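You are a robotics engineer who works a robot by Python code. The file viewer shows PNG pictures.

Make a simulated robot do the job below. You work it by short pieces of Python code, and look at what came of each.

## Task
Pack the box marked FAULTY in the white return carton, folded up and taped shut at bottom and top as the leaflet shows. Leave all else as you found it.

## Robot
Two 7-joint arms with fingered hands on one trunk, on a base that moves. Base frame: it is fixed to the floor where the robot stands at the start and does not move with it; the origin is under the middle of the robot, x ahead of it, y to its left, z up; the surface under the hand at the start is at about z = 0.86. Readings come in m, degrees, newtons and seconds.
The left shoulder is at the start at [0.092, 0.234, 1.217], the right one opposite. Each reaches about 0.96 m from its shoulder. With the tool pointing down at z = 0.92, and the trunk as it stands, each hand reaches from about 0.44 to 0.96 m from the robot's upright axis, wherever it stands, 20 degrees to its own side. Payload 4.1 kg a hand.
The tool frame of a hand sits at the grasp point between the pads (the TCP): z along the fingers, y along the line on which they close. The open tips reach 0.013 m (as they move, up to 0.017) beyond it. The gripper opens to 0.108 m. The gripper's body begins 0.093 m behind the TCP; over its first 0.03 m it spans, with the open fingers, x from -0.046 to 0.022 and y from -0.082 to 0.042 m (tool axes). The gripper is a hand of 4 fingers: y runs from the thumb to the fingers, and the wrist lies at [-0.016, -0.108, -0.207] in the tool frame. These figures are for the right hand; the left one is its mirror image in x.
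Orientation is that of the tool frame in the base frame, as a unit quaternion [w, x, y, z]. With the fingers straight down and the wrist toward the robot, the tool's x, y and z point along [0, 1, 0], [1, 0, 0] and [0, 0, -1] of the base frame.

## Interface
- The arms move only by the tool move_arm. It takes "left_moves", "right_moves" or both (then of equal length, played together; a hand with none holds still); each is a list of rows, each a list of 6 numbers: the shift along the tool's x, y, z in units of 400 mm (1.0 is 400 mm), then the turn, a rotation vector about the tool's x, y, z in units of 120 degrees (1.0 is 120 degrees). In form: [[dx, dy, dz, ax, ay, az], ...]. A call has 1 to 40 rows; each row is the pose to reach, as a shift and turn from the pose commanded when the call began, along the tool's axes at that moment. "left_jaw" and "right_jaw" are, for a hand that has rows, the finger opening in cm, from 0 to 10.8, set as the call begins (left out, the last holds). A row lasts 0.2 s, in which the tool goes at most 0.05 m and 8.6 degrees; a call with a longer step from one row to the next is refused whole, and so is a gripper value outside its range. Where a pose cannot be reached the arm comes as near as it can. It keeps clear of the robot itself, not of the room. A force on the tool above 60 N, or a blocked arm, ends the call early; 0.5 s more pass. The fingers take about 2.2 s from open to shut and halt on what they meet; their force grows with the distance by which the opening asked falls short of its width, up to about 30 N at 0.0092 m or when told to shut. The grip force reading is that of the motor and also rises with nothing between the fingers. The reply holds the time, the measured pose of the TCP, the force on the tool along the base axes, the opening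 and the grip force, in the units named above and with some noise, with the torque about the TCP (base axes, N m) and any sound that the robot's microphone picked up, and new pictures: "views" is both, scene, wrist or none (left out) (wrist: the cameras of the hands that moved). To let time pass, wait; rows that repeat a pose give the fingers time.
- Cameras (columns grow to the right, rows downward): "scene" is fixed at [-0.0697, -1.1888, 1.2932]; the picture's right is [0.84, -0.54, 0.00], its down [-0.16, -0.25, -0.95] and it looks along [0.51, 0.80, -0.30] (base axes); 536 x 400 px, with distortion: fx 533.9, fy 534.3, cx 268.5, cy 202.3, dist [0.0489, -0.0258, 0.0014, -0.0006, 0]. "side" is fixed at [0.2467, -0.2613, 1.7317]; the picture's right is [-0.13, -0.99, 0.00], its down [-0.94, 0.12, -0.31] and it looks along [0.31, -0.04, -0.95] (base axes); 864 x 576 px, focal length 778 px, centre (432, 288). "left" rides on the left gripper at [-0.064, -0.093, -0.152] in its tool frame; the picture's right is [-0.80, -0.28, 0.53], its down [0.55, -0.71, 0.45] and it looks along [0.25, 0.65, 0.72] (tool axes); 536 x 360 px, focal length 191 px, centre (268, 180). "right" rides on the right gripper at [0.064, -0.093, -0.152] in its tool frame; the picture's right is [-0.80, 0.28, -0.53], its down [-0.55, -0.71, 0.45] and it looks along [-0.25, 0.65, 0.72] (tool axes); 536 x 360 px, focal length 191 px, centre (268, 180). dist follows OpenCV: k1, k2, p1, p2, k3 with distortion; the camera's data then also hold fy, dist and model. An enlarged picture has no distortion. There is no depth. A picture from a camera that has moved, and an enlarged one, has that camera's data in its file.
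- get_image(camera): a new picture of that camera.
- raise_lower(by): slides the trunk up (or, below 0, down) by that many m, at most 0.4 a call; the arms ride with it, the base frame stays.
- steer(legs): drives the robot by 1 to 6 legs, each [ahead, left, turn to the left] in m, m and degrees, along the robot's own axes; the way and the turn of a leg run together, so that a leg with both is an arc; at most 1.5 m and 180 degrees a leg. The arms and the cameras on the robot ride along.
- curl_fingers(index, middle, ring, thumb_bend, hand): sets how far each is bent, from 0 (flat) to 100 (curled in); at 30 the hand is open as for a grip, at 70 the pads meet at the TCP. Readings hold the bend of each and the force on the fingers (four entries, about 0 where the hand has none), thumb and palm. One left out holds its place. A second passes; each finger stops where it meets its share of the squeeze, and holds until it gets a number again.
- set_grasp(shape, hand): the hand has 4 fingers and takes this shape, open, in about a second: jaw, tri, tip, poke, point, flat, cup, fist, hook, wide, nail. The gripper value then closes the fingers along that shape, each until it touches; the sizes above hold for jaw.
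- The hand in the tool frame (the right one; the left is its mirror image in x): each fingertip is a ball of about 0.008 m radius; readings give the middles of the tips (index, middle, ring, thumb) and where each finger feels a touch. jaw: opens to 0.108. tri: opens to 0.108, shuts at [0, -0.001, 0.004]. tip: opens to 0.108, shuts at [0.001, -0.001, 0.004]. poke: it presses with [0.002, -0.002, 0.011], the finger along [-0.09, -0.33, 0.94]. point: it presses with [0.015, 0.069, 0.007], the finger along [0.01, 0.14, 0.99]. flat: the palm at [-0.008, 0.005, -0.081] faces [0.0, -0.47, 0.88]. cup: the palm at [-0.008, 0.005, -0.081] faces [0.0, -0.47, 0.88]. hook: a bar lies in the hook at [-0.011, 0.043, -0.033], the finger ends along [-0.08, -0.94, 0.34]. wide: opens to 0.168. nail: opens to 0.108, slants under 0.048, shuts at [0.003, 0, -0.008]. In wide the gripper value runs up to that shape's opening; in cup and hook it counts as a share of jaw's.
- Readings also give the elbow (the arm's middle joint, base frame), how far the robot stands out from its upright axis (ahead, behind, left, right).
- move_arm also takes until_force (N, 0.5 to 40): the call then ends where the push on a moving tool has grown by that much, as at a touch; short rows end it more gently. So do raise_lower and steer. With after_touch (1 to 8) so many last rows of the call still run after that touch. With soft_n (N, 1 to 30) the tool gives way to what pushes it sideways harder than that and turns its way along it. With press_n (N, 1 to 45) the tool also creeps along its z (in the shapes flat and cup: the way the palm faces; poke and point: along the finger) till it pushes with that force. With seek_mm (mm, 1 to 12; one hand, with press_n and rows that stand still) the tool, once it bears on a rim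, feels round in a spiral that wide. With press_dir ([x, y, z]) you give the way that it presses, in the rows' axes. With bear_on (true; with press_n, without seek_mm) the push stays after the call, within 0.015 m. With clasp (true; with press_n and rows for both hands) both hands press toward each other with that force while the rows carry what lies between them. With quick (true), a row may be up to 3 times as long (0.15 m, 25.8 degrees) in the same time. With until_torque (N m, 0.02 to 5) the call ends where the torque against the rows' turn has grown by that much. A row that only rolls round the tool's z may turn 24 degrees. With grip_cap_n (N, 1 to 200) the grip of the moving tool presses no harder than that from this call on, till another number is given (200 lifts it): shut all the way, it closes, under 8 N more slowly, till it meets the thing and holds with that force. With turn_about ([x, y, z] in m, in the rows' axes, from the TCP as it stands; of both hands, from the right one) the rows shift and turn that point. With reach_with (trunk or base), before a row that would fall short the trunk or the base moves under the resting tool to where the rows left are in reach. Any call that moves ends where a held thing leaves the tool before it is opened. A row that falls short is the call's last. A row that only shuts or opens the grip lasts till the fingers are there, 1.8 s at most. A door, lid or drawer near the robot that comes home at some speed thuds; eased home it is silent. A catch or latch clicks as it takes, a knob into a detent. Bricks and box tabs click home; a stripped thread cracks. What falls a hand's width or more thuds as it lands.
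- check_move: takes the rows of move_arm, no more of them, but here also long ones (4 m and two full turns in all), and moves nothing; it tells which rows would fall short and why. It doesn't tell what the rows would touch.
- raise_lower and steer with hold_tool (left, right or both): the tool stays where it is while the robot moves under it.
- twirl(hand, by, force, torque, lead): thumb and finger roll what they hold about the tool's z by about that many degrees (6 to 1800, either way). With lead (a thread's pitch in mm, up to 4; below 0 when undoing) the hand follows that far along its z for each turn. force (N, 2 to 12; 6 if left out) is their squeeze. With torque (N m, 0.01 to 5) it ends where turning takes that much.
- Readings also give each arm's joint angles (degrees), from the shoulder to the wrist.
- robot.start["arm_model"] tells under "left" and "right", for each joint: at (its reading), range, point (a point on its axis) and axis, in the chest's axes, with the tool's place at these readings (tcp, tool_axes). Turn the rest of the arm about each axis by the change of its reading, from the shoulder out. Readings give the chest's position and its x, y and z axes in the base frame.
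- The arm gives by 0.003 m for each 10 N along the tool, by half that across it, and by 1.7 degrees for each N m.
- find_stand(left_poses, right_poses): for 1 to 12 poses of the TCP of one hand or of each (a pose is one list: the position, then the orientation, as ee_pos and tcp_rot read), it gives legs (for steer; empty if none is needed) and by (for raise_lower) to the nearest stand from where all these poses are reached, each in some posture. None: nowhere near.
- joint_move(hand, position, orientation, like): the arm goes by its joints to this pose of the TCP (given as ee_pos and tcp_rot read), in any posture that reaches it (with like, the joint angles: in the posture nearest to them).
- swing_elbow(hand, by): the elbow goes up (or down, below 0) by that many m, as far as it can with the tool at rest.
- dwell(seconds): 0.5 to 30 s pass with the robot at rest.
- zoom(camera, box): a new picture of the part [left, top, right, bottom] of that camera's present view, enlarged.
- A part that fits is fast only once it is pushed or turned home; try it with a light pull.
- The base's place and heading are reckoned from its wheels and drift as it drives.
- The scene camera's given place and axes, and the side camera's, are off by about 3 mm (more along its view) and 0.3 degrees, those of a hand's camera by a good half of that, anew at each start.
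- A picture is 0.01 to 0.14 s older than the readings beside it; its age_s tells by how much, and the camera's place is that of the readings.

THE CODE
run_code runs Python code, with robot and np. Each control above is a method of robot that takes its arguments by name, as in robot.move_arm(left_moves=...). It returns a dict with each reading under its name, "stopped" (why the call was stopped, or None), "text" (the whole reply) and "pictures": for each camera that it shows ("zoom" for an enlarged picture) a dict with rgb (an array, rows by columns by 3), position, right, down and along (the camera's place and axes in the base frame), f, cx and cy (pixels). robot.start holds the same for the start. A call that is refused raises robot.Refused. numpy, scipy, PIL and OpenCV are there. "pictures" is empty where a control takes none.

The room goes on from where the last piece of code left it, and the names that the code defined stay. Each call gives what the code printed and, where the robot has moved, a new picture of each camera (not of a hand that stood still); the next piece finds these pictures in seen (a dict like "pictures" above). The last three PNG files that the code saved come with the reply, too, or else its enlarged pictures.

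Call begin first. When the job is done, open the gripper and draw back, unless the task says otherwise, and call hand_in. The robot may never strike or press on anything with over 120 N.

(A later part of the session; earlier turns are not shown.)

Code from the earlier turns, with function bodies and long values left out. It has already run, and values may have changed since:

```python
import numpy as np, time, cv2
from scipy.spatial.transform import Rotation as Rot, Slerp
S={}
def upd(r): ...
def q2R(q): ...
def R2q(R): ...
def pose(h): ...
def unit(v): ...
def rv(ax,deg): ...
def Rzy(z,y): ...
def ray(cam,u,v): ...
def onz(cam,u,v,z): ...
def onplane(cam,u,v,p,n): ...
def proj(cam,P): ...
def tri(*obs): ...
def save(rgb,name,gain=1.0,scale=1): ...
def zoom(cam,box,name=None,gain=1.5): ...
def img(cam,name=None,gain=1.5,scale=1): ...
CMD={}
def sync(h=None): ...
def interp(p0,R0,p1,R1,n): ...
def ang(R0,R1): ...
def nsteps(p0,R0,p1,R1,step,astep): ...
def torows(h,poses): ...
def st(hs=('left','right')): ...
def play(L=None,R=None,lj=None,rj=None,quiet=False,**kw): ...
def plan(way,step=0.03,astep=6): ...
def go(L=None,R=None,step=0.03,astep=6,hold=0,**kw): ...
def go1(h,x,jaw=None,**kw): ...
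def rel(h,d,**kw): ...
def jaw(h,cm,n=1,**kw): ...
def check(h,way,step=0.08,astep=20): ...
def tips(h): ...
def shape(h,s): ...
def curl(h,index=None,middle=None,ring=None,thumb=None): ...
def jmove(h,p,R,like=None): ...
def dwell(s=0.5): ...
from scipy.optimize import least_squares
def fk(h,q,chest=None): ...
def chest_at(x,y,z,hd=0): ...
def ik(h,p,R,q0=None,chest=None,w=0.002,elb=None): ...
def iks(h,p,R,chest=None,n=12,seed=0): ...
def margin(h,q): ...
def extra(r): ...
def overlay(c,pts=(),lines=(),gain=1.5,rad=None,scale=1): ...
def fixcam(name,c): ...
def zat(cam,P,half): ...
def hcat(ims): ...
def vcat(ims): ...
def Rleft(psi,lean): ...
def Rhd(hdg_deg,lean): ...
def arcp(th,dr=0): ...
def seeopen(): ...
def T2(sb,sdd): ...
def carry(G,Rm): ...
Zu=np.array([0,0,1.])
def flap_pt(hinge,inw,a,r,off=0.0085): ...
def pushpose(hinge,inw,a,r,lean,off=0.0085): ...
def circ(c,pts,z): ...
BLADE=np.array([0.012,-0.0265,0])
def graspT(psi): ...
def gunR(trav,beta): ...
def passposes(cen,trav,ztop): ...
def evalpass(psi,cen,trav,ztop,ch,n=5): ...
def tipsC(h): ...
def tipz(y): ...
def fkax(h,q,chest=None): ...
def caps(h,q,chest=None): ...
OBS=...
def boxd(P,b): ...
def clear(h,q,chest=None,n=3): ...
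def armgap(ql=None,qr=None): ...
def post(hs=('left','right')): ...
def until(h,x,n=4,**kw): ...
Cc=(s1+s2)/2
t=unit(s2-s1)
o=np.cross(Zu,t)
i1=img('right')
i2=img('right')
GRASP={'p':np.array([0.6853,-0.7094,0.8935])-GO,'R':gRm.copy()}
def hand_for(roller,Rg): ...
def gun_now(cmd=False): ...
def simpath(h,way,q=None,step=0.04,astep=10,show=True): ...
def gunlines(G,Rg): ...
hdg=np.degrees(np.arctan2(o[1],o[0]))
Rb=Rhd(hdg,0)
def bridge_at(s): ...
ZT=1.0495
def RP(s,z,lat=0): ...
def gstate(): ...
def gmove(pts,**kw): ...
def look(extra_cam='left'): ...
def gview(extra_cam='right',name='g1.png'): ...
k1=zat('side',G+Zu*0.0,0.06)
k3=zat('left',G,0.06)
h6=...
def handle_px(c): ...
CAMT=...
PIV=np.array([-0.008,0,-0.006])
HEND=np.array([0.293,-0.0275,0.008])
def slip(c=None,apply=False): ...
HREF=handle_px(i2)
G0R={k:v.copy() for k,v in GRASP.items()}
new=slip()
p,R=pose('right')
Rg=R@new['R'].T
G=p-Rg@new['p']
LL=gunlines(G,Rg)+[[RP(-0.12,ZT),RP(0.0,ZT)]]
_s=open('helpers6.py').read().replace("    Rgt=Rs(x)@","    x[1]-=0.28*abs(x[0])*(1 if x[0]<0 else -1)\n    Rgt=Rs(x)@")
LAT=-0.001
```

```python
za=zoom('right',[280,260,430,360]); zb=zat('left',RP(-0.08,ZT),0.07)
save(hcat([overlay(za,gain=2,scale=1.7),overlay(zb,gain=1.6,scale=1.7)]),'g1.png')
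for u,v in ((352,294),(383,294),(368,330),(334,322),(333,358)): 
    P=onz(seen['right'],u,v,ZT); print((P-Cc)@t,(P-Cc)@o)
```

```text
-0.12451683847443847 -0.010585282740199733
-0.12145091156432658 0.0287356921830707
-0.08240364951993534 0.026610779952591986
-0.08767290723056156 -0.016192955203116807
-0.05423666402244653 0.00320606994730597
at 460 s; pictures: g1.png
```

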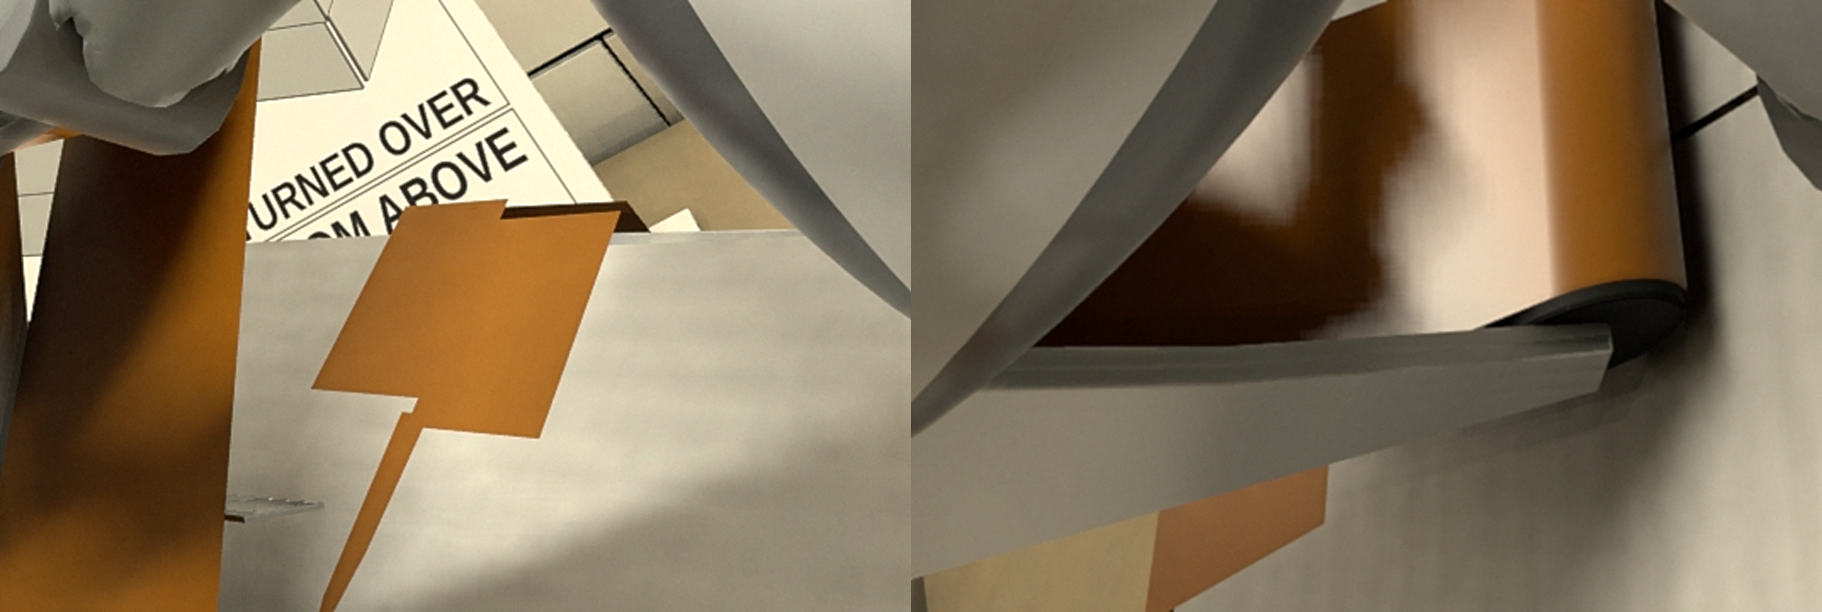

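```python
slip(apply=True)
gmove([(-0.025,0.016,0),(-0.092,0.016,-4)],step=0.005,hold=0)
gmove([(-0.092,0.004,-4)],step=0.003,hold=2); slip()
gmove([(-0.065,0.003,-3)],step=0.004,hold=1); slip()
gmove([(-0.04,0.003,-2)],step=0.004,hold=1); slip()
gmove([(-0.015,0.003,0)],step=0.004,hold=1); slip()
za=zoom('right',[280,260,430,360]); zb=zat('left',RP(-0.06,ZT),0.07)
save(hcat([overlay(za,gain=2,scale=1.5),overlay(zb,gain=1.6,scale=1.5)]),'g1.png')
```

```text
slip px [ 6.1 17.2] ry,rz [-6.8 -0.1] true roller s=-0.0195 o=0.0002 dz=0.0107 tilt=1.2 yaw=0.7
   roller s=-0.0915 o=-0.0006 dz=0.0161 beta=-4.5 tilt=0.0 | F t=-0.1 o=-0.3 z=-1.0 | L [-0.4, 0.1, 19.2]
   roller s=-0.0896 o=-0.0010 dz=0.0096 beta=-5.5 tilt=0.1 | F t=-1.5 o=0.6 z=10.8 | L [0.7, -0.9, 19.9]
   slip px [ 6.8 16.4] ry,rz [-6.5  0.2] true roller s=-0.0890 o=-0.0013 dz=0.0101 tilt=-0.2 yaw=-0.0
  !! heard: rip
   roller s=-0.0615 o=-0.0009 dz=0.0099 beta=-4.7 tilt=-0.5 | F t=-2.0 o=-0.3 z=11.4 | L [-0.1, 0.2, 19.3]
   slip px [ 6.1 15.2] ry,rz [-6.   0.2] true roller s=-0.0609 o=-0.0017 dz=0.0105 tilt=-1.2 yaw=-0.3
  !! heard: rip, rip
   roller s=-0.0354 o=-0.0017 dz=0.0104 beta=-3.8 tilt=-0.4 | F t=-0.8 o=-0.3 z=12.3 | L [0.4, -0.4, 19.6]
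   slip px [ 6.3 16.1] ry,rz [-6.4  0.1] true roller s=-0.0350 o=-0.0022 dz=0.0107 tilt=-0.7 yaw=-0.1
  !! heard: rip
   roller s=-0.0121 o=-0.0010 dz=0.0107 beta=-1.4 tilt=-0.1 | F t=-1.1 o=-0.4 z=10.3 | L [0.2, 0.7, 19.2]
   slip px [ 7.  15.3] ry,rz [-6.1  0.4] true roller s=-0.0110 o=-0.0017 dz=0.0115 tilt=-0.7 yaw=-0.4
at 472 s; pictures: scene, right, side, g1.png
```

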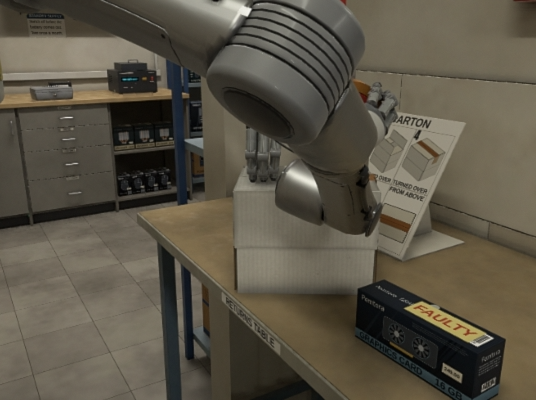

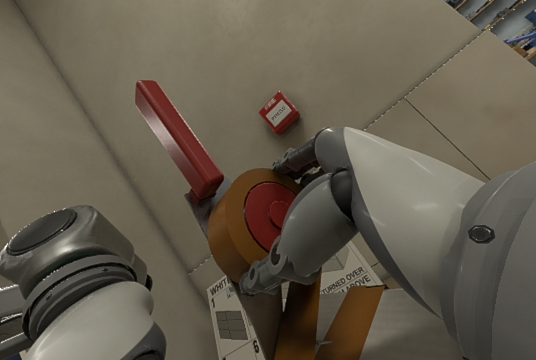

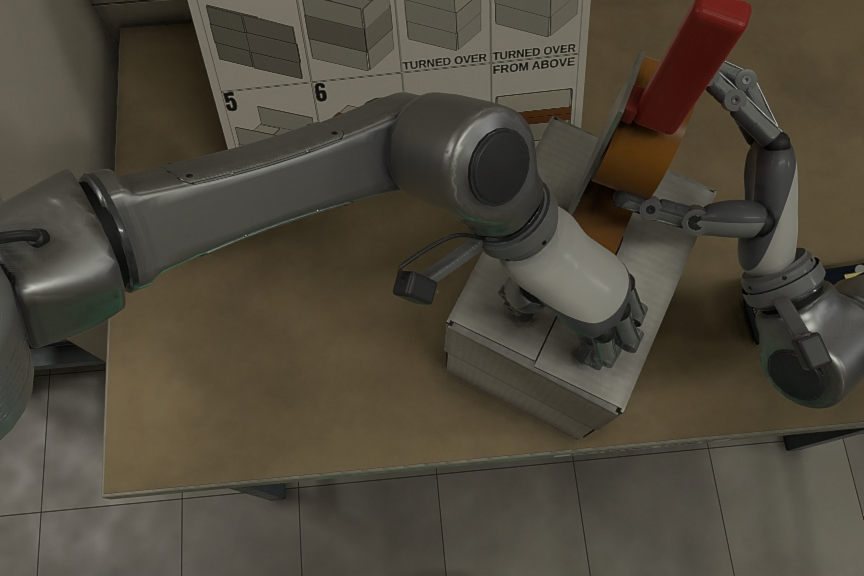

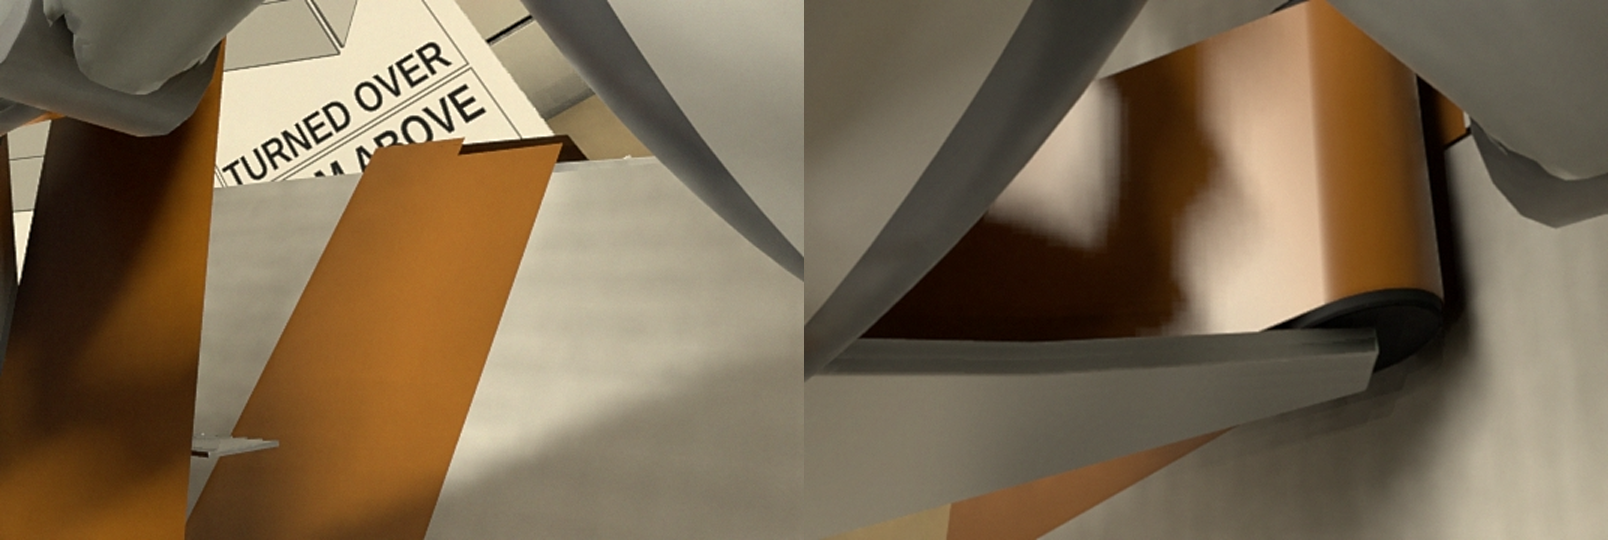

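```python
sync('left'); p0=CMD['left'][0].copy()
until('left',(p0+[0,0,0.015],None),step=0.003,hold=2)
until('left',(p0+[0,0,0.05],None),step=0.01); gstate()
Rs=Rhd(hdg+12,33)
def sidepose(s,lat,z): return (RP(s,z,lat)-Rs@np.array([0,-0.006,0.004]),Rs)
q=simpath('left',[(p0+[0,0,0.05]-o*0.07,Rb),sidepose(0.03,-0.068,ZT+0.04),sidepose(0.03,-0.068,ZT+0.008)],show=False); print(np.round(q))
go(L=[(p0+[0,0,0.05]-o*0.07,Rb),sidepose(0.03,-0.068,ZT+0.035)],lj=0,step=0.015,astep=4,hold=3)
print(tipsC('left')); post(['left'])
```

```text
L p=[ 0.4182 -0.3896  1.0678] err_mm=[ 2.3  2.1 -8.2] aerr=0.3 F=[0.5, 0.3, -0.7] T=[0.0, -0.01, 0.01] open=0.0522 ff=[0.0, 0.0, 0.0, 0.1, 0.0, 0.1]
 L p=[ 0.4166 -0.3903  1.1027] err_mm=[ 0.7  1.4 -8.3] aerr=0.2 F=[0.4, 0.1, 0.2] T=[0.03, 0.0, -0.01] open=0.0522 ff=[0.0, 0.1, 0.0, 0.0, 0.0, 0.0]
   roller s=-0.0124 o=-0.0016 dz=0.0107 beta=-1.4 tilt=-0.3 | F t=0.3 o=0.3 z=11.5 | L [0.4, 0.1, 0.2]
worst (0.124, 'cam', 'carton') margin 46
[ 62.  23. -74.  52. -31.  66.  77.]
 L p=[ 0.5    -0.3621  1.0828] err_mm=[ 1.2  1.  -8.3] aerr=0.3 F=[-0.2, -0.6, 0.2] T=[0.0, 0.03, -0.01] open=0.0 ff=[0.1, 0.0, 0.0, 0.1, 0.1, 0.0]
o=[-0.0579 -0.0733 -0.0689 -0.0656] z=[1.082  1.0815 1.0837 1.082 ]
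    left [63, 25, -75, 56, -30, 64, 79] elb [0.3409, 0.0422, 1.2487] [(0.14, 'cam', 'carton'), (0.144, 'fore', 'pillar')]
at 479 s; pictures: scene, left, side
```

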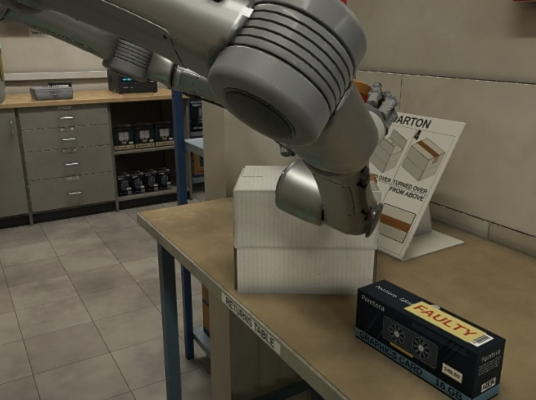

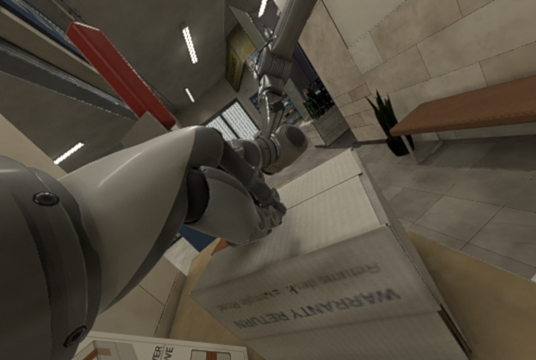

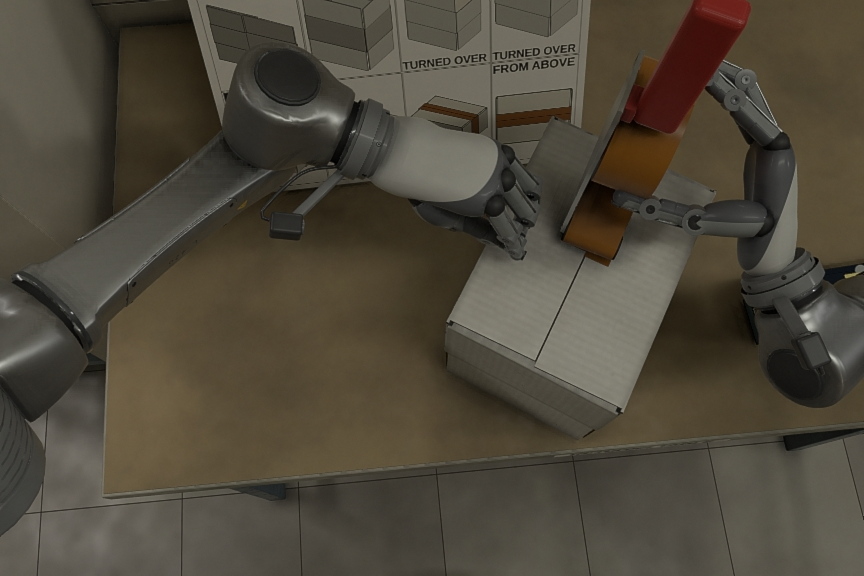

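```python
sync('left')
go(L=sidepose(0.03,-0.068,ZT+0.010),step=0.004)
dn=(Rs.T@np.array([0,0,-1.])).tolist()
go(L=(None,None),hold=14,press_n=24,press_dir=dn,bear_on=True); print(tipsC('left')); gstate()
slip(apply=True)
gmove([(0.02,0.004,8)],step=0.004); slip()
gmove([(0.055,0.004,20)],step=0.004); slip(apply=True)
gmove([(0.085,0.004,30)],step=0.004); slip(apply=True); post(); print(armgap())
gmove([(0.108,0.004,40)],step=0.004); slip(apply=True); post()
gview('left')
```

```text
L p=[ 0.4969 -0.3619  1.0653] err_mm=[-1.9  1.2 -0.8] aerr=0.3 F=[1.3, 0.1, -0.3] T=[0.01, -0.02, -0.02] open=0.0 ff=[0.1, 0.0, 0.1, 0.0, 0.0, 0.0]
 L p=[ 0.4972 -0.3604  1.0582] err_mm=[0. 0. 0.] aerr=0.0 F=[0.3, -0.5, 22.4] T=[0.01, -0.07, 0.01] open=0.0 ff=[0.0, 18.8, 0.1, 0.1, 0.0, 0.0]
o=[-0.0568 -0.0729 -0.07   -0.0658] z=[1.0573 1.0559 1.0584 1.0578]
   roller s=-0.0113 o=0.0001 dz=0.0096 beta=-1.2 tilt=-0.2 | F t=-0.9 o=-0.6 z=9.8 | L [0.3, -0.5, 22.4]
   slip px [ 4.1 17.7] ry,rz [-6.9 -0.8] true roller s=-0.0126 o=0.0001 dz=0.0089 tilt=-0.2 yaw=0.0
  !! heard: rip, rip
   roller s=0.0227 o=-0.0005 dz=0.0095 beta=7.1 tilt=-0.3 | F t=-0.5 o=-0.1 z=6.9 | L [-0.4, -1.1, 25.5]
   slip px [ 7.7 17.5] ry,rz [-7.   0.3] true roller s=0.0249 o=-0.0003 dz=0.0104 tilt=-0.2 yaw=0.0
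  !! heard: rip
   roller s=0.0565 o=-0.0019 dz=0.0087 beta=19.5 tilt=-0.3 | F t=-0.2 o=-0.2 z=7.2 | L [0.3, 0.2, 25.3]
   slip px [-3.5 20.8] ry,rz [-7.6 -3.5] true roller s=0.0507 o=-0.0015 dz=0.0078 tilt=-0.0 yaw=0.4
  !! heard: rip
   roller s=0.0859 o=-0.0008 dz=0.0092 beta=29.5 tilt=-0.4 | F t=-0.9 o=-0.3 z=4.1 | L [-1.7, -0.7, 24.7]
   slip px [-3.7 20.2] ry,rz [-7.3 -3.5] true roller s=0.0860 o=-0.0010 dz=0.0093 tilt=-0.5 yaw=-0.1
    left [62, 23, -75, 52, -29, 66, 75] elb [0.3359, 0.0275, 1.2372] [(0.123, 'cam', 'carton'), (0.129, 'wrist', 'carton')]
    right [37, 61, -81, 106, -106, -70, -160] elb [0.169, -0.8065, 1.2448] [(0.05, 'wrist', 'carton'), (0.078, 'j6', 'box')]
(0.317, 'cam', 'wrist')
  !! heard: rip
   roller s=0.1099 o=-0.0011 dz=0.0090 beta=39.7 tilt=-0.4 | F t=0.1 o=-0.4 z=5.7 | L [-0.8, 0.3, 25.0]
   slip px [-6.1 20.3] ry,rz [-7.2 -4.2] true roller s=0.1085 o=-0.0013 dz=0.0093 tilt=-0.5 yaw=-0.1
    left [62, 23, -75, 52, -29, 66, 75] elb [0.3324, 0.0308, 1.2355] [(0.123, 'cam', 'carton'), (0.13, 'wrist', 'carton')]
    right [36, 60, -81, 109, -112, -69, -170] elb [0.1669, -0.8035, 1.2313] [(0.049, 'wrist', 'carton'), (0.073, 'fore', 'carton')]
at 494 s; pictures: scene, right, left, side, g1.png
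```

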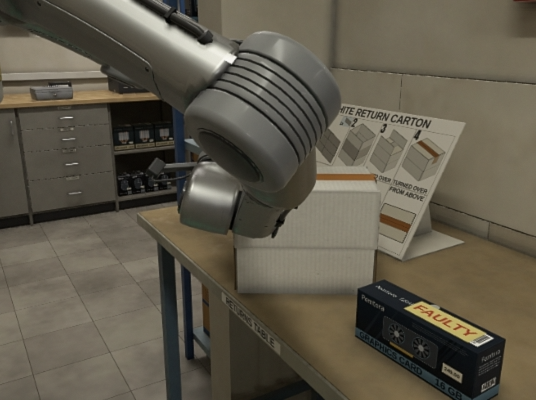

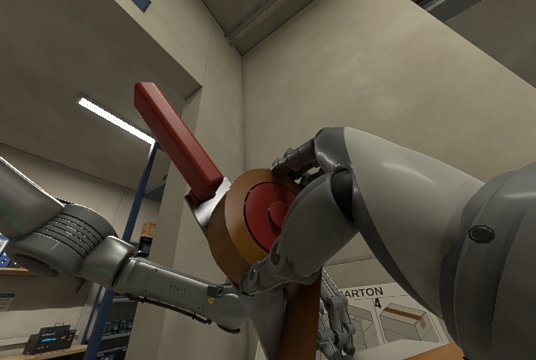

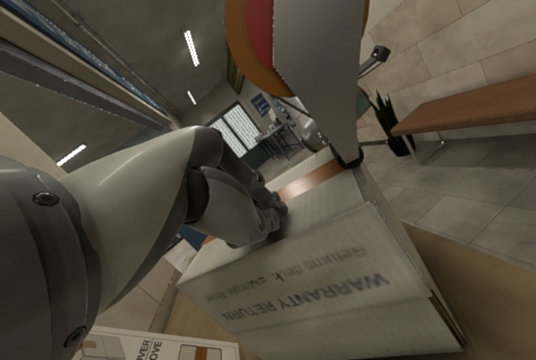

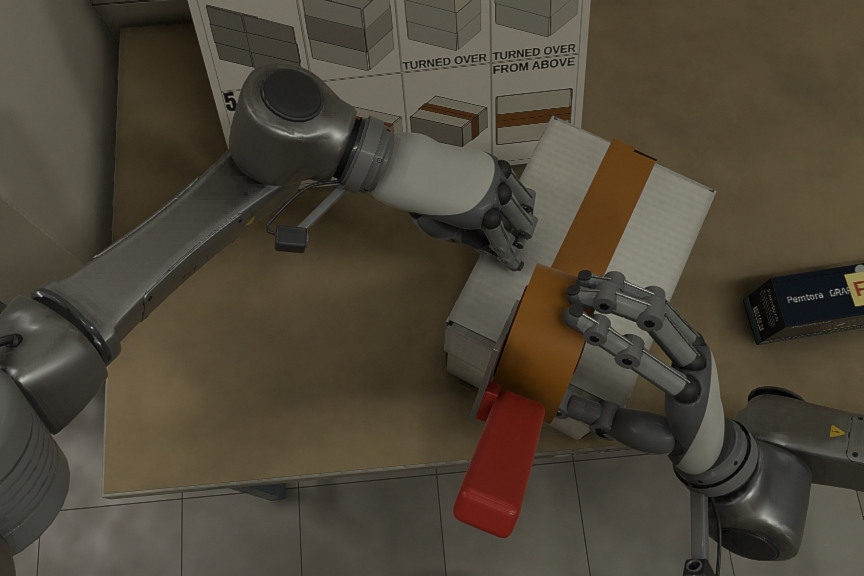

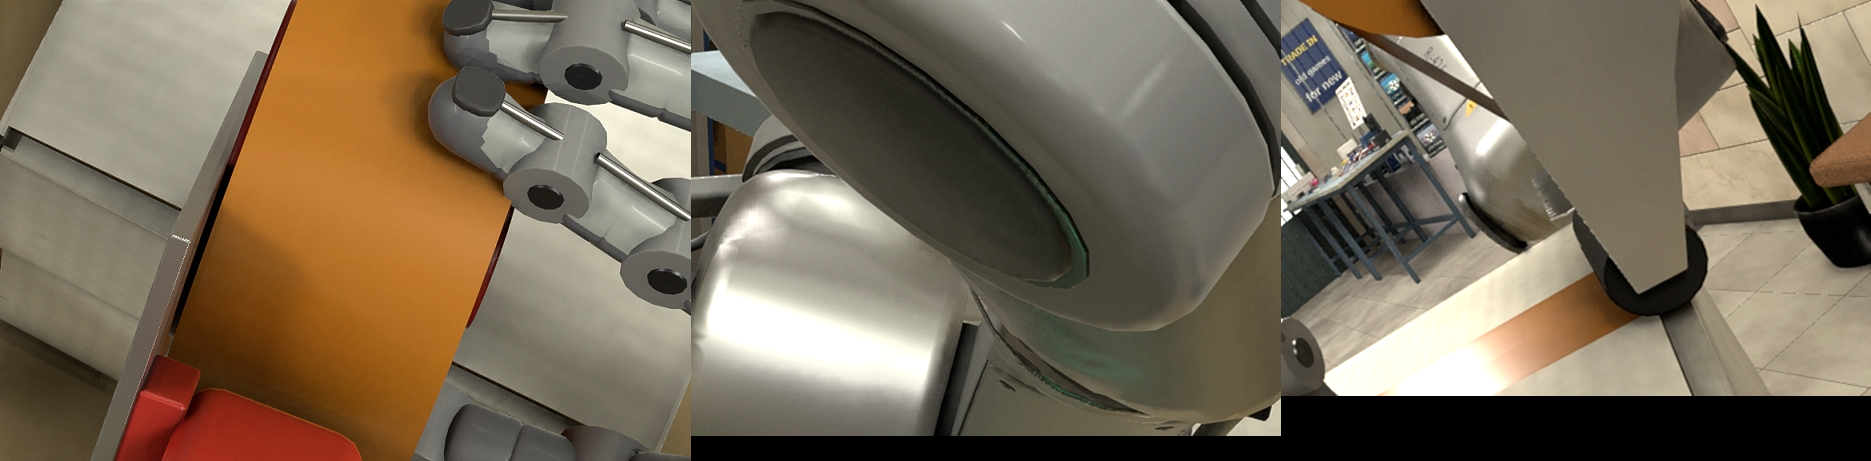

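```python
OBS.pop('flaps',None)
end=[hand_for(RP(s,ZT+z,LAT),gunR(t,b)) for s,z,b in ((0.122,0.006,45),(0.131,-0.005,52),(0.131,-0.055,52))]
check('right',end)
for nm,(p,R) in (('now',CMD['right']),('end',end[-1])):
    for q0 in ([36,60,-81,109,-112,-69,-165],[25,50,-60,110,-115,-55,-150],[15,40,-40,110,-125,-40,-135],[5,30,-20,110,-140,-25,-115]):
        q,e,a_,pts=ik('right',p,R,q0,w=0.02); print(nm,np.round(q),round(e,4),pts[3].round(2),clear('right',q,n=2))
```

```text
every row is in reach
right fingertips at the last pose, as now bent (base frame): [[0.331, -0.335, 1.172], [0.348, -0.342, 1.168], [0.361, -0.353, 1.162], [0.323, -0.33, 1.056]]
now [  28.   59.  -71.  108. -117.  -63. -166.] 0.0 [ 0.13 -0.8   1.21] [(0.046, 'wrist', 'carton'), (0.077, 'fore', 'carton')]
now [  16.   55.  -53.  109. -128.  -52. -158.] 0.0 [ 0.08 -0.8   1.17] [(0.046, 'wrist', 'carton'), (0.082, 'fore', 'carton')]
now [   8.   50.  -40.  110. -139.  -45. -149.] 0.0 [ 0.05 -0.78  1.13] [(0.046, 'wrist', 'carton'), (0.089, 'fore', 'carton')]
now [   3.   45.  -32.  112. -150.  -39. -139.] 0.0 [ 0.02 -0.77  1.11] [(0.046, 'wrist', 'carton'), (0.095, 'fore', 'carton')]
end [  22.   52.  -69.  101. -133.  -64. -170.] 0.0 [ 0.12 -0.78  1.16] [(0.05, 'wrist', 'carton'), (0.074, 'fore', 'carton')]
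end [  15.   50.  -58.  102. -141.  -58. -163.] 0.0 [ 0.08 -0.78  1.14] [(0.05, 'wrist', 'carton'), (0.076, 'j6', 'box')]
end [   9.   47.  -48.  103. -149.  -54. -156.] 0.0 [ 0.05 -0.77  1.12] [(0.05, 'wrist', 'carton'), (0.081, 'j6', 'box')]
end [   4.   44.  -41.  105. -157.  -50. -149.] 0.0 [ 0.02 -0.75  1.1 ] [(0.05, 'wrist', 'carton'), (0.087, 'j6', 'box')]
at 494 s; pictures: scene, side
```

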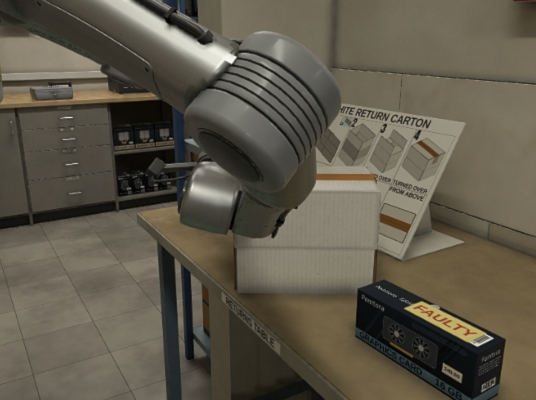

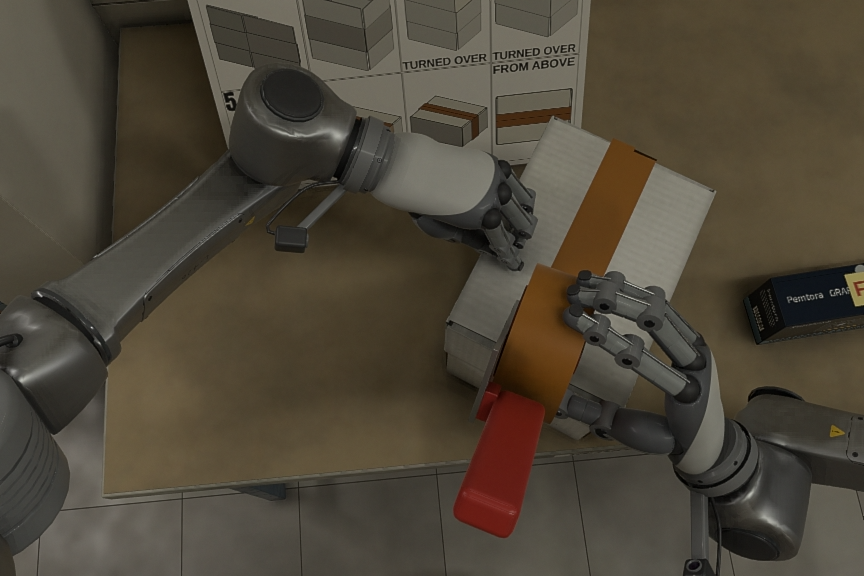

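```python
r=upd(robot.swing_elbow(hand='right',by=-0.08)); extra(r); post(['right']); gstate()
gmove([(0.116,0.003,45)],step=0.003); slip(apply=True)
gmove([(0.122,0.000,49)],step=0.002); 
gmove([(0.127,-0.006,52)],step=0.002); 
gmove([(0.128,-0.014,53)],step=0.002,hold=2); slip(); post(['right'])
def lview(name='g1.png',half=0.06):
    G,Rg=gun_now(); k3=zat('left',G,half); k1=zat('side',G,0.1)
    save(hcat([overlay(k3,lines=gunlines(G,Rg)[:1]+[[RP(0.06,ZT,-0.025),RP(0.1225,ZT,-0.025),RP(0.1225,ZT-0.1,-0.025)]],gain=1.8,scale=1.5),overlay(k1,gain=1.7,scale=0.94)]),name)
lview()
```

```text
right [14, 54, -49, 110, -130, -50, -156] elb [0.0718, -0.7968, 1.1564] [(0.05, 'wrist', 'carton'), (0.084, 'fore', 'carton')]
   roller s=0.1086 o=-0.0012 dz=0.0091 beta=40.3 tilt=-0.4 | F t=-0.1 o=-0.3 z=5.3 | L [-0.9, -0.4, 23.9]
   roller s=0.1198 o=-0.0010 dz=0.0056 beta=44.3 tilt=0.1 | F t=1.8 o=-0.2 z=1.4 | L [-0.4, -0.3, 24.4]
   slip px [-4.5 21. ] ry,rz [-7.6 -3.8] true roller s=0.1205 o=-0.0005 dz=0.0054 tilt=0.2 yaw=0.5
   roller s=0.1229 o=-0.0003 dz=0.0028 beta=48.5 tilt=-0.1 | F t=-0.1 o=0.2 z=-0.4 | L [-0.5, -0.1, 25.0]
   roller s=0.1292 o=-0.0007 dz=-0.0025 beta=51.3 tilt=0.1 | F t=-0.2 o=-0.0 z=-0.3 | L [-0.6, -0.4, 25.7]
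   roller s=0.1293 o=-0.0007 dz=-0.0112 beta=52.5 tilt=0.2 | F t=-0.1 o=-0.2 z=0.2 | L [-0.9, -0.1, 24.6]
   slip px [-3.8 21.1] ry,rz [-7.7 -3.7] true roller s=0.1296 o=-0.0005 dz=-0.0113 tilt=0.2 yaw=-0.1
    right [13, 52, -52, 110, -141, -52, -162] elb [0.0701, -0.7905, 1.1462] [(0.051, 'wrist', 'carton'), (0.08, 'fore', 'carton')]
at 503 s; pictures: scene, right, side, g1.png
```

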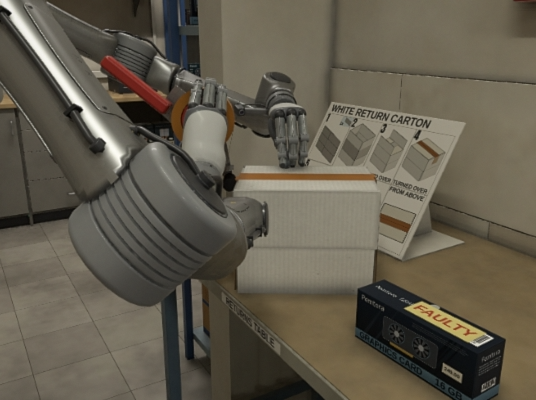

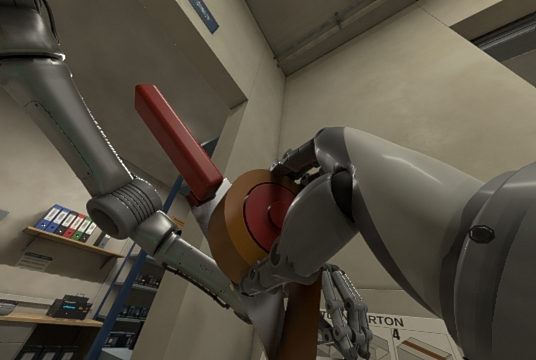

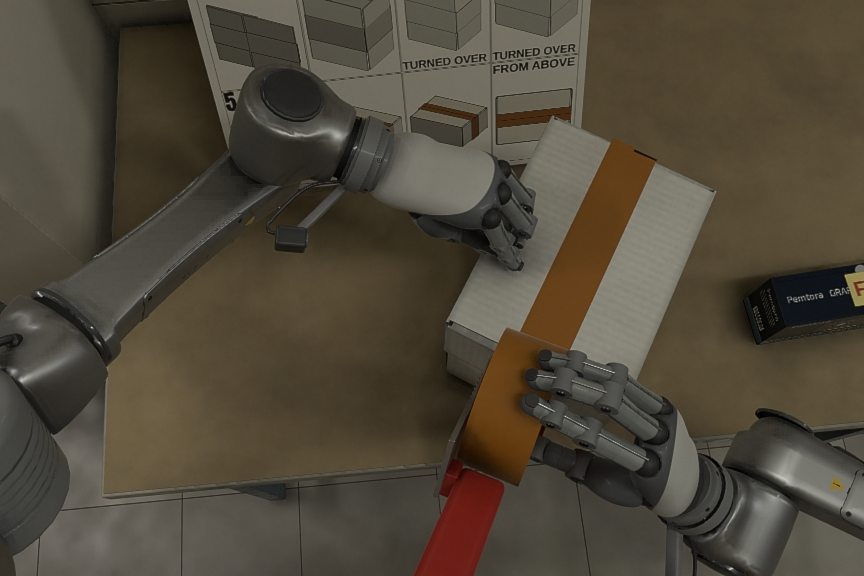

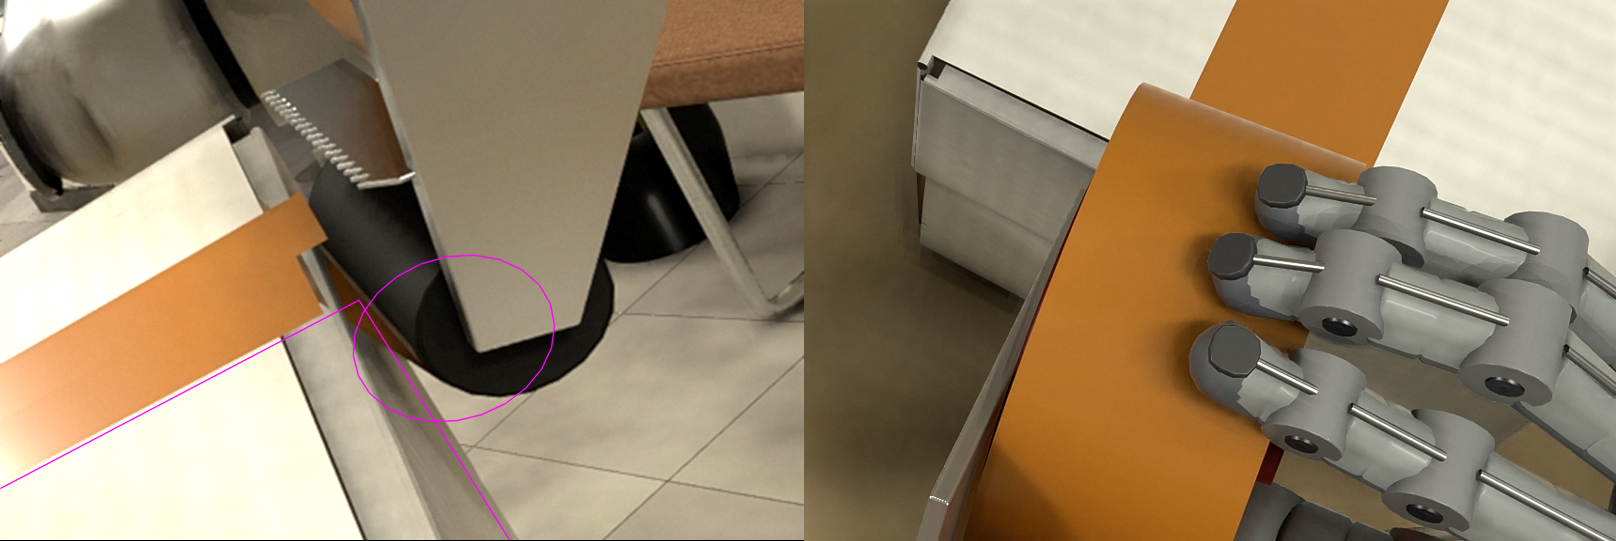

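```python
_s=open('helpers6.py').read().replace("x[1]-=0.28*abs(x[0])*(1 if x[0]<0 else -1)","x[1]=0"); open('helpers6.py','w').write(_s); exec(_s)
slip(apply=True)
gmove([(0.134,-0.004,52)],step=0.002)
gmove([(0.127,-0.007,52)],step=0.002,hold=2)
for i in range(3):
    F=np.array(S['right_force'])@t; G,_=gun_now(cmd=True); sc_=(G-Cc)@t
    if F>5.5: break
    gmove([(sc_-0.002,-0.009,52)],step=0.002,hold=2)
G,_=gun_now(cmd=True); sw=(G-Cc)@t
gmove([(sw,-0.025,52)],step=0.003,hold=1)
gmove([(sw,-0.04,52)],step=0.003,hold=1)
lview()
```

```text
slip px [-4.  21.5] ry,rz [-7.8  0. ] true roller s=0.1368 o=0.0001 dz=-0.0142 tilt=0.4 yaw=-0.1
   roller s=0.1358 o=0.0001 dz=-0.0012 beta=51.2 tilt=0.1 | F t=-0.6 o=0.5 z=0.1 | L [-0.4, -0.9, 24.4]
   roller s=0.1339 o=-0.0003 dz=-0.0024 beta=50.7 tilt=0.0 | F t=7.0 o=0.6 z=5.6 | L [1.9, -1.3, 24.6]
  !! heard: rip, rip
   roller s=0.1322 o=-0.0002 dz=-0.0233 beta=49.9 tilt=-0.0 | F t=8.8 o=0.9 z=1.0 | L [1.5, -1.5, 24.1]
   roller s=0.1342 o=-0.0008 dz=-0.0381 beta=50.2 tilt=0.0 | F t=7.0 o=0.3 z=0.0 | L [1.8, -1.2, 24.7]
at 510 s; pictures: scene, right, side, g1.png
```

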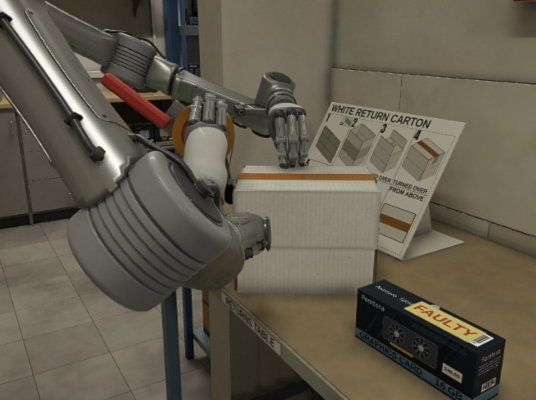

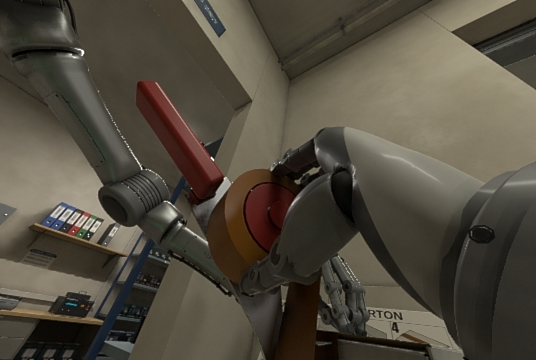

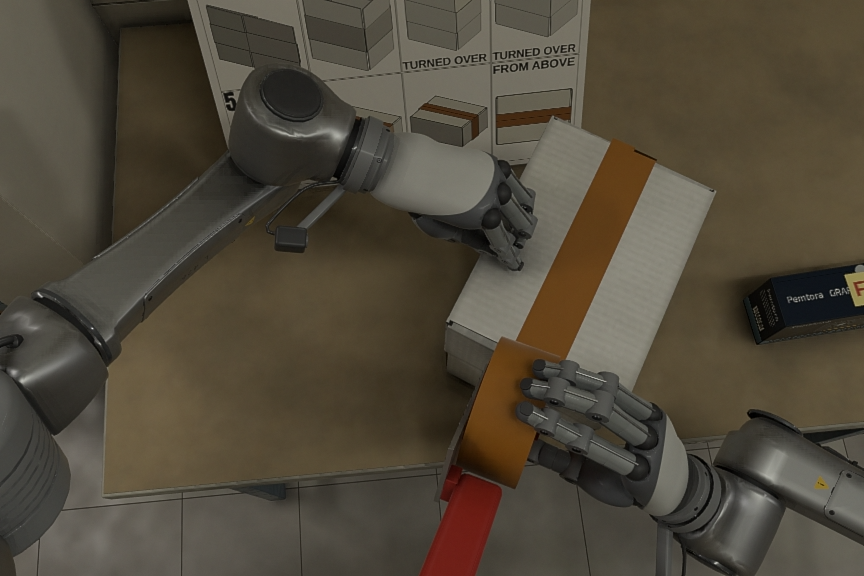

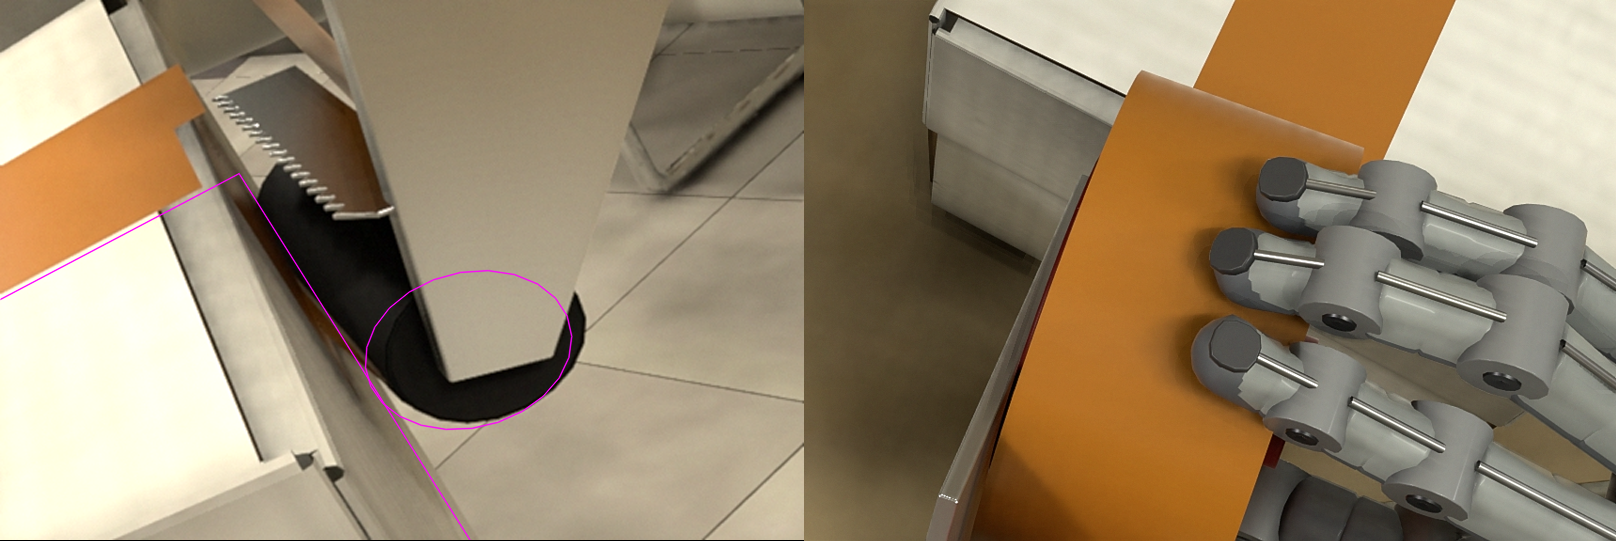

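```python
gmove([(sw,-0.052,53)],step=0.003,hold=1)
gmove([(sw,-0.064,53)],step=0.003,hold=1); post(['right'])
def bladeS(b): return (gunR(t,b)@BLADE)@t
for b in (46,40,34,28):
    s_=max(sw+0.003,0.1215-0.003-bladeS(b))
    r=gmove([(s_,-0.064,b)],step=0.002,astep=2,hold=1)
    if 'heard' in r['text'] and 'rip' not in r['text']: break
lview()
```

```text
!! heard: rip
   roller s=0.1332 o=0.0006 dz=-0.0490 beta=51.1 tilt=0.0 | F t=5.7 o=0.9 z=0.2 | L [1.3, -0.8, 24.1]
   roller s=0.1340 o=-0.0020 dz=-0.0624 beta=51.3 tilt=-0.1 | F t=6.3 o=0.7 z=0.1 | L [0.7, -1.0, 24.0]
    right [13, 49, -54, 102, -147, -58, -160] elb [0.0682, -0.7734, 1.1282] [(0.048, 'wrist', 'carton'), (0.072, 'j6', 'box')]
   roller s=0.1348 o=-0.0007 dz=-0.0617 beta=44.7 tilt=-0.2 | F t=3.6 o=0.6 z=0.4 | L [1.3, -1.4, 24.0]
  !! heard: snap
   roller s=0.1362 o=-0.0014 dz=-0.0612 beta=38.7 tilt=0.0 | F t=6.4 o=0.5 z=1.7 | L [1.4, -1.6, 23.5]
   roller s=0.1396 o=-0.0008 dz=-0.0600 beta=32.5 tilt=-0.1 | F t=7.5 o=-0.8 z=0.5 | L [1.2, -1.5, 24.4]
   roller s=0.1452 o=-0.0005 dz=-0.0589 beta=26.0 tilt=-0.1 | F t=14.0 o=0.4 z=8.3 | L [2.5, -3.4, 24.2]
at 519 s; pictures: scene, right, side, g1.png
```

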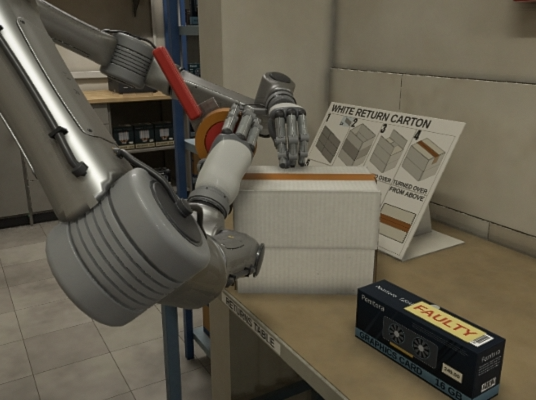

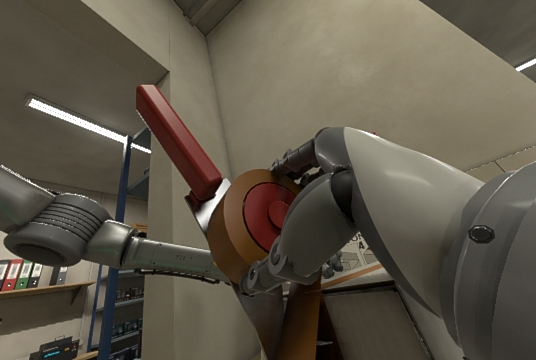

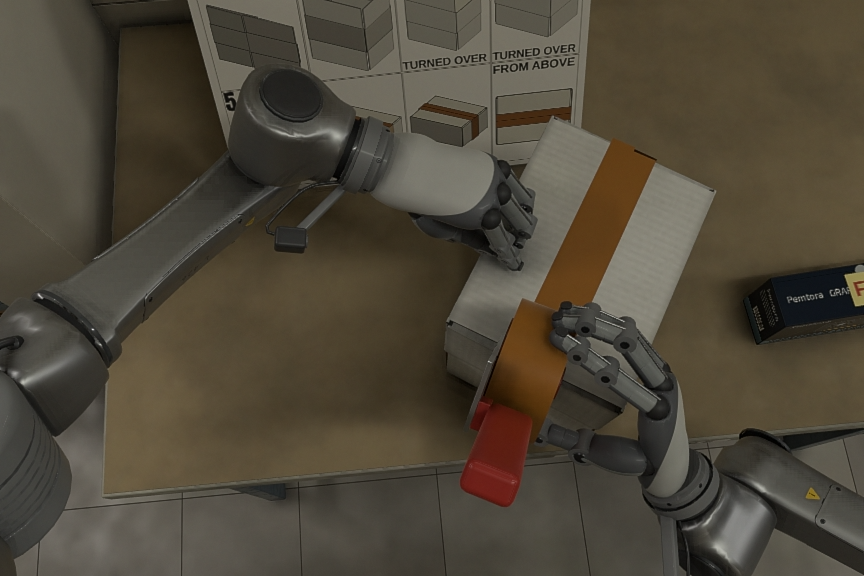

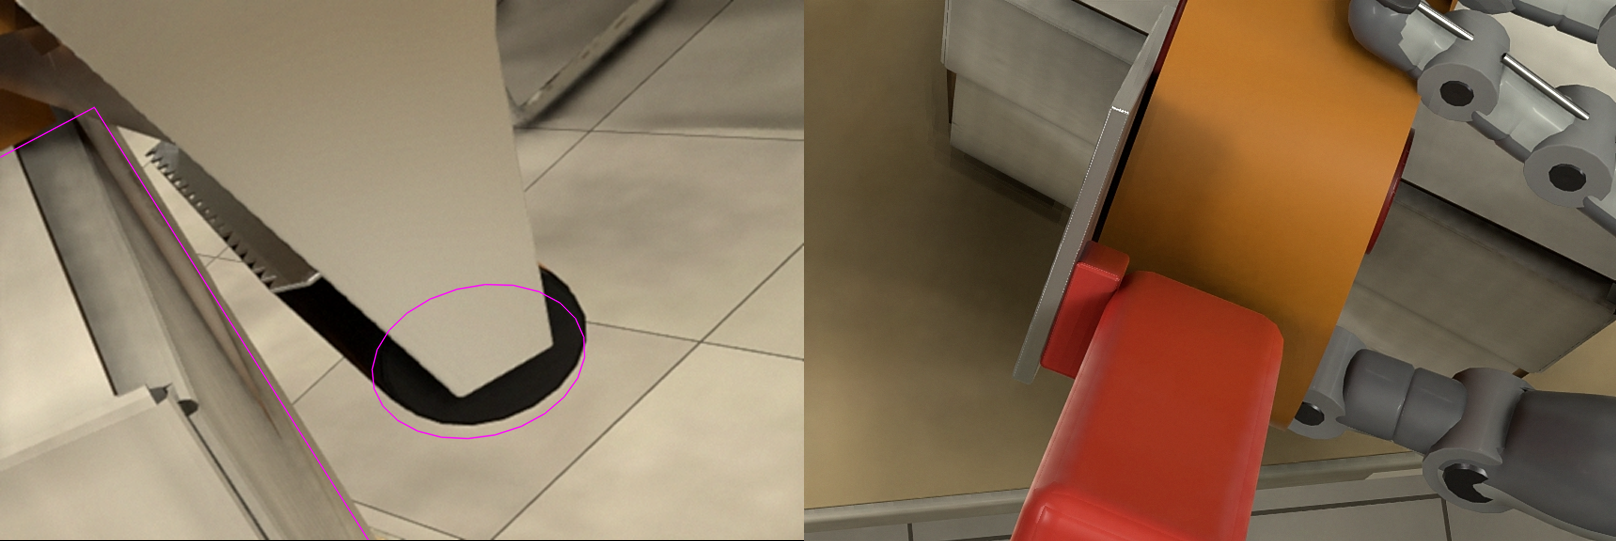

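```python
gmove([(0.175,-0.05,30)],step=0.004,hold=1)
gmove([(0.20,0.0,25),(0.20,0.06,15,0.08)],step=0.012)
post(['right'])
k1=zat('side',RP(0.05,ZT-0.02),0.16); k2=zat('scene',Cc,0.16)
save(hcat([overlay(k1,gain=1.7),overlay(k2,gain=1.7,scale=1.45)]),'g1.png')
```

```text
roller s=0.1761 o=0.0003 dz=-0.0462 beta=29.6 tilt=-0.2 | F t=0.6 o=-0.1 z=-0.9 | L [1.6, 0.1, 24.8]
   roller s=0.1991 o=0.0806 dz=0.0640 beta=14.6 tilt=-0.0 | F t=-0.2 o=-0.1 z=-0.4 | L [0.1, 1.1, 25.5]
    right [-3, 62, -43, 129, -114, -47, -156] elb [-0.0187, -0.8355, 1.1944] [(0.165, 'wrist', 'carton'), (0.171, 'j6', 'carton')]
at 525 s; pictures: scene, right, side, g1.png
```

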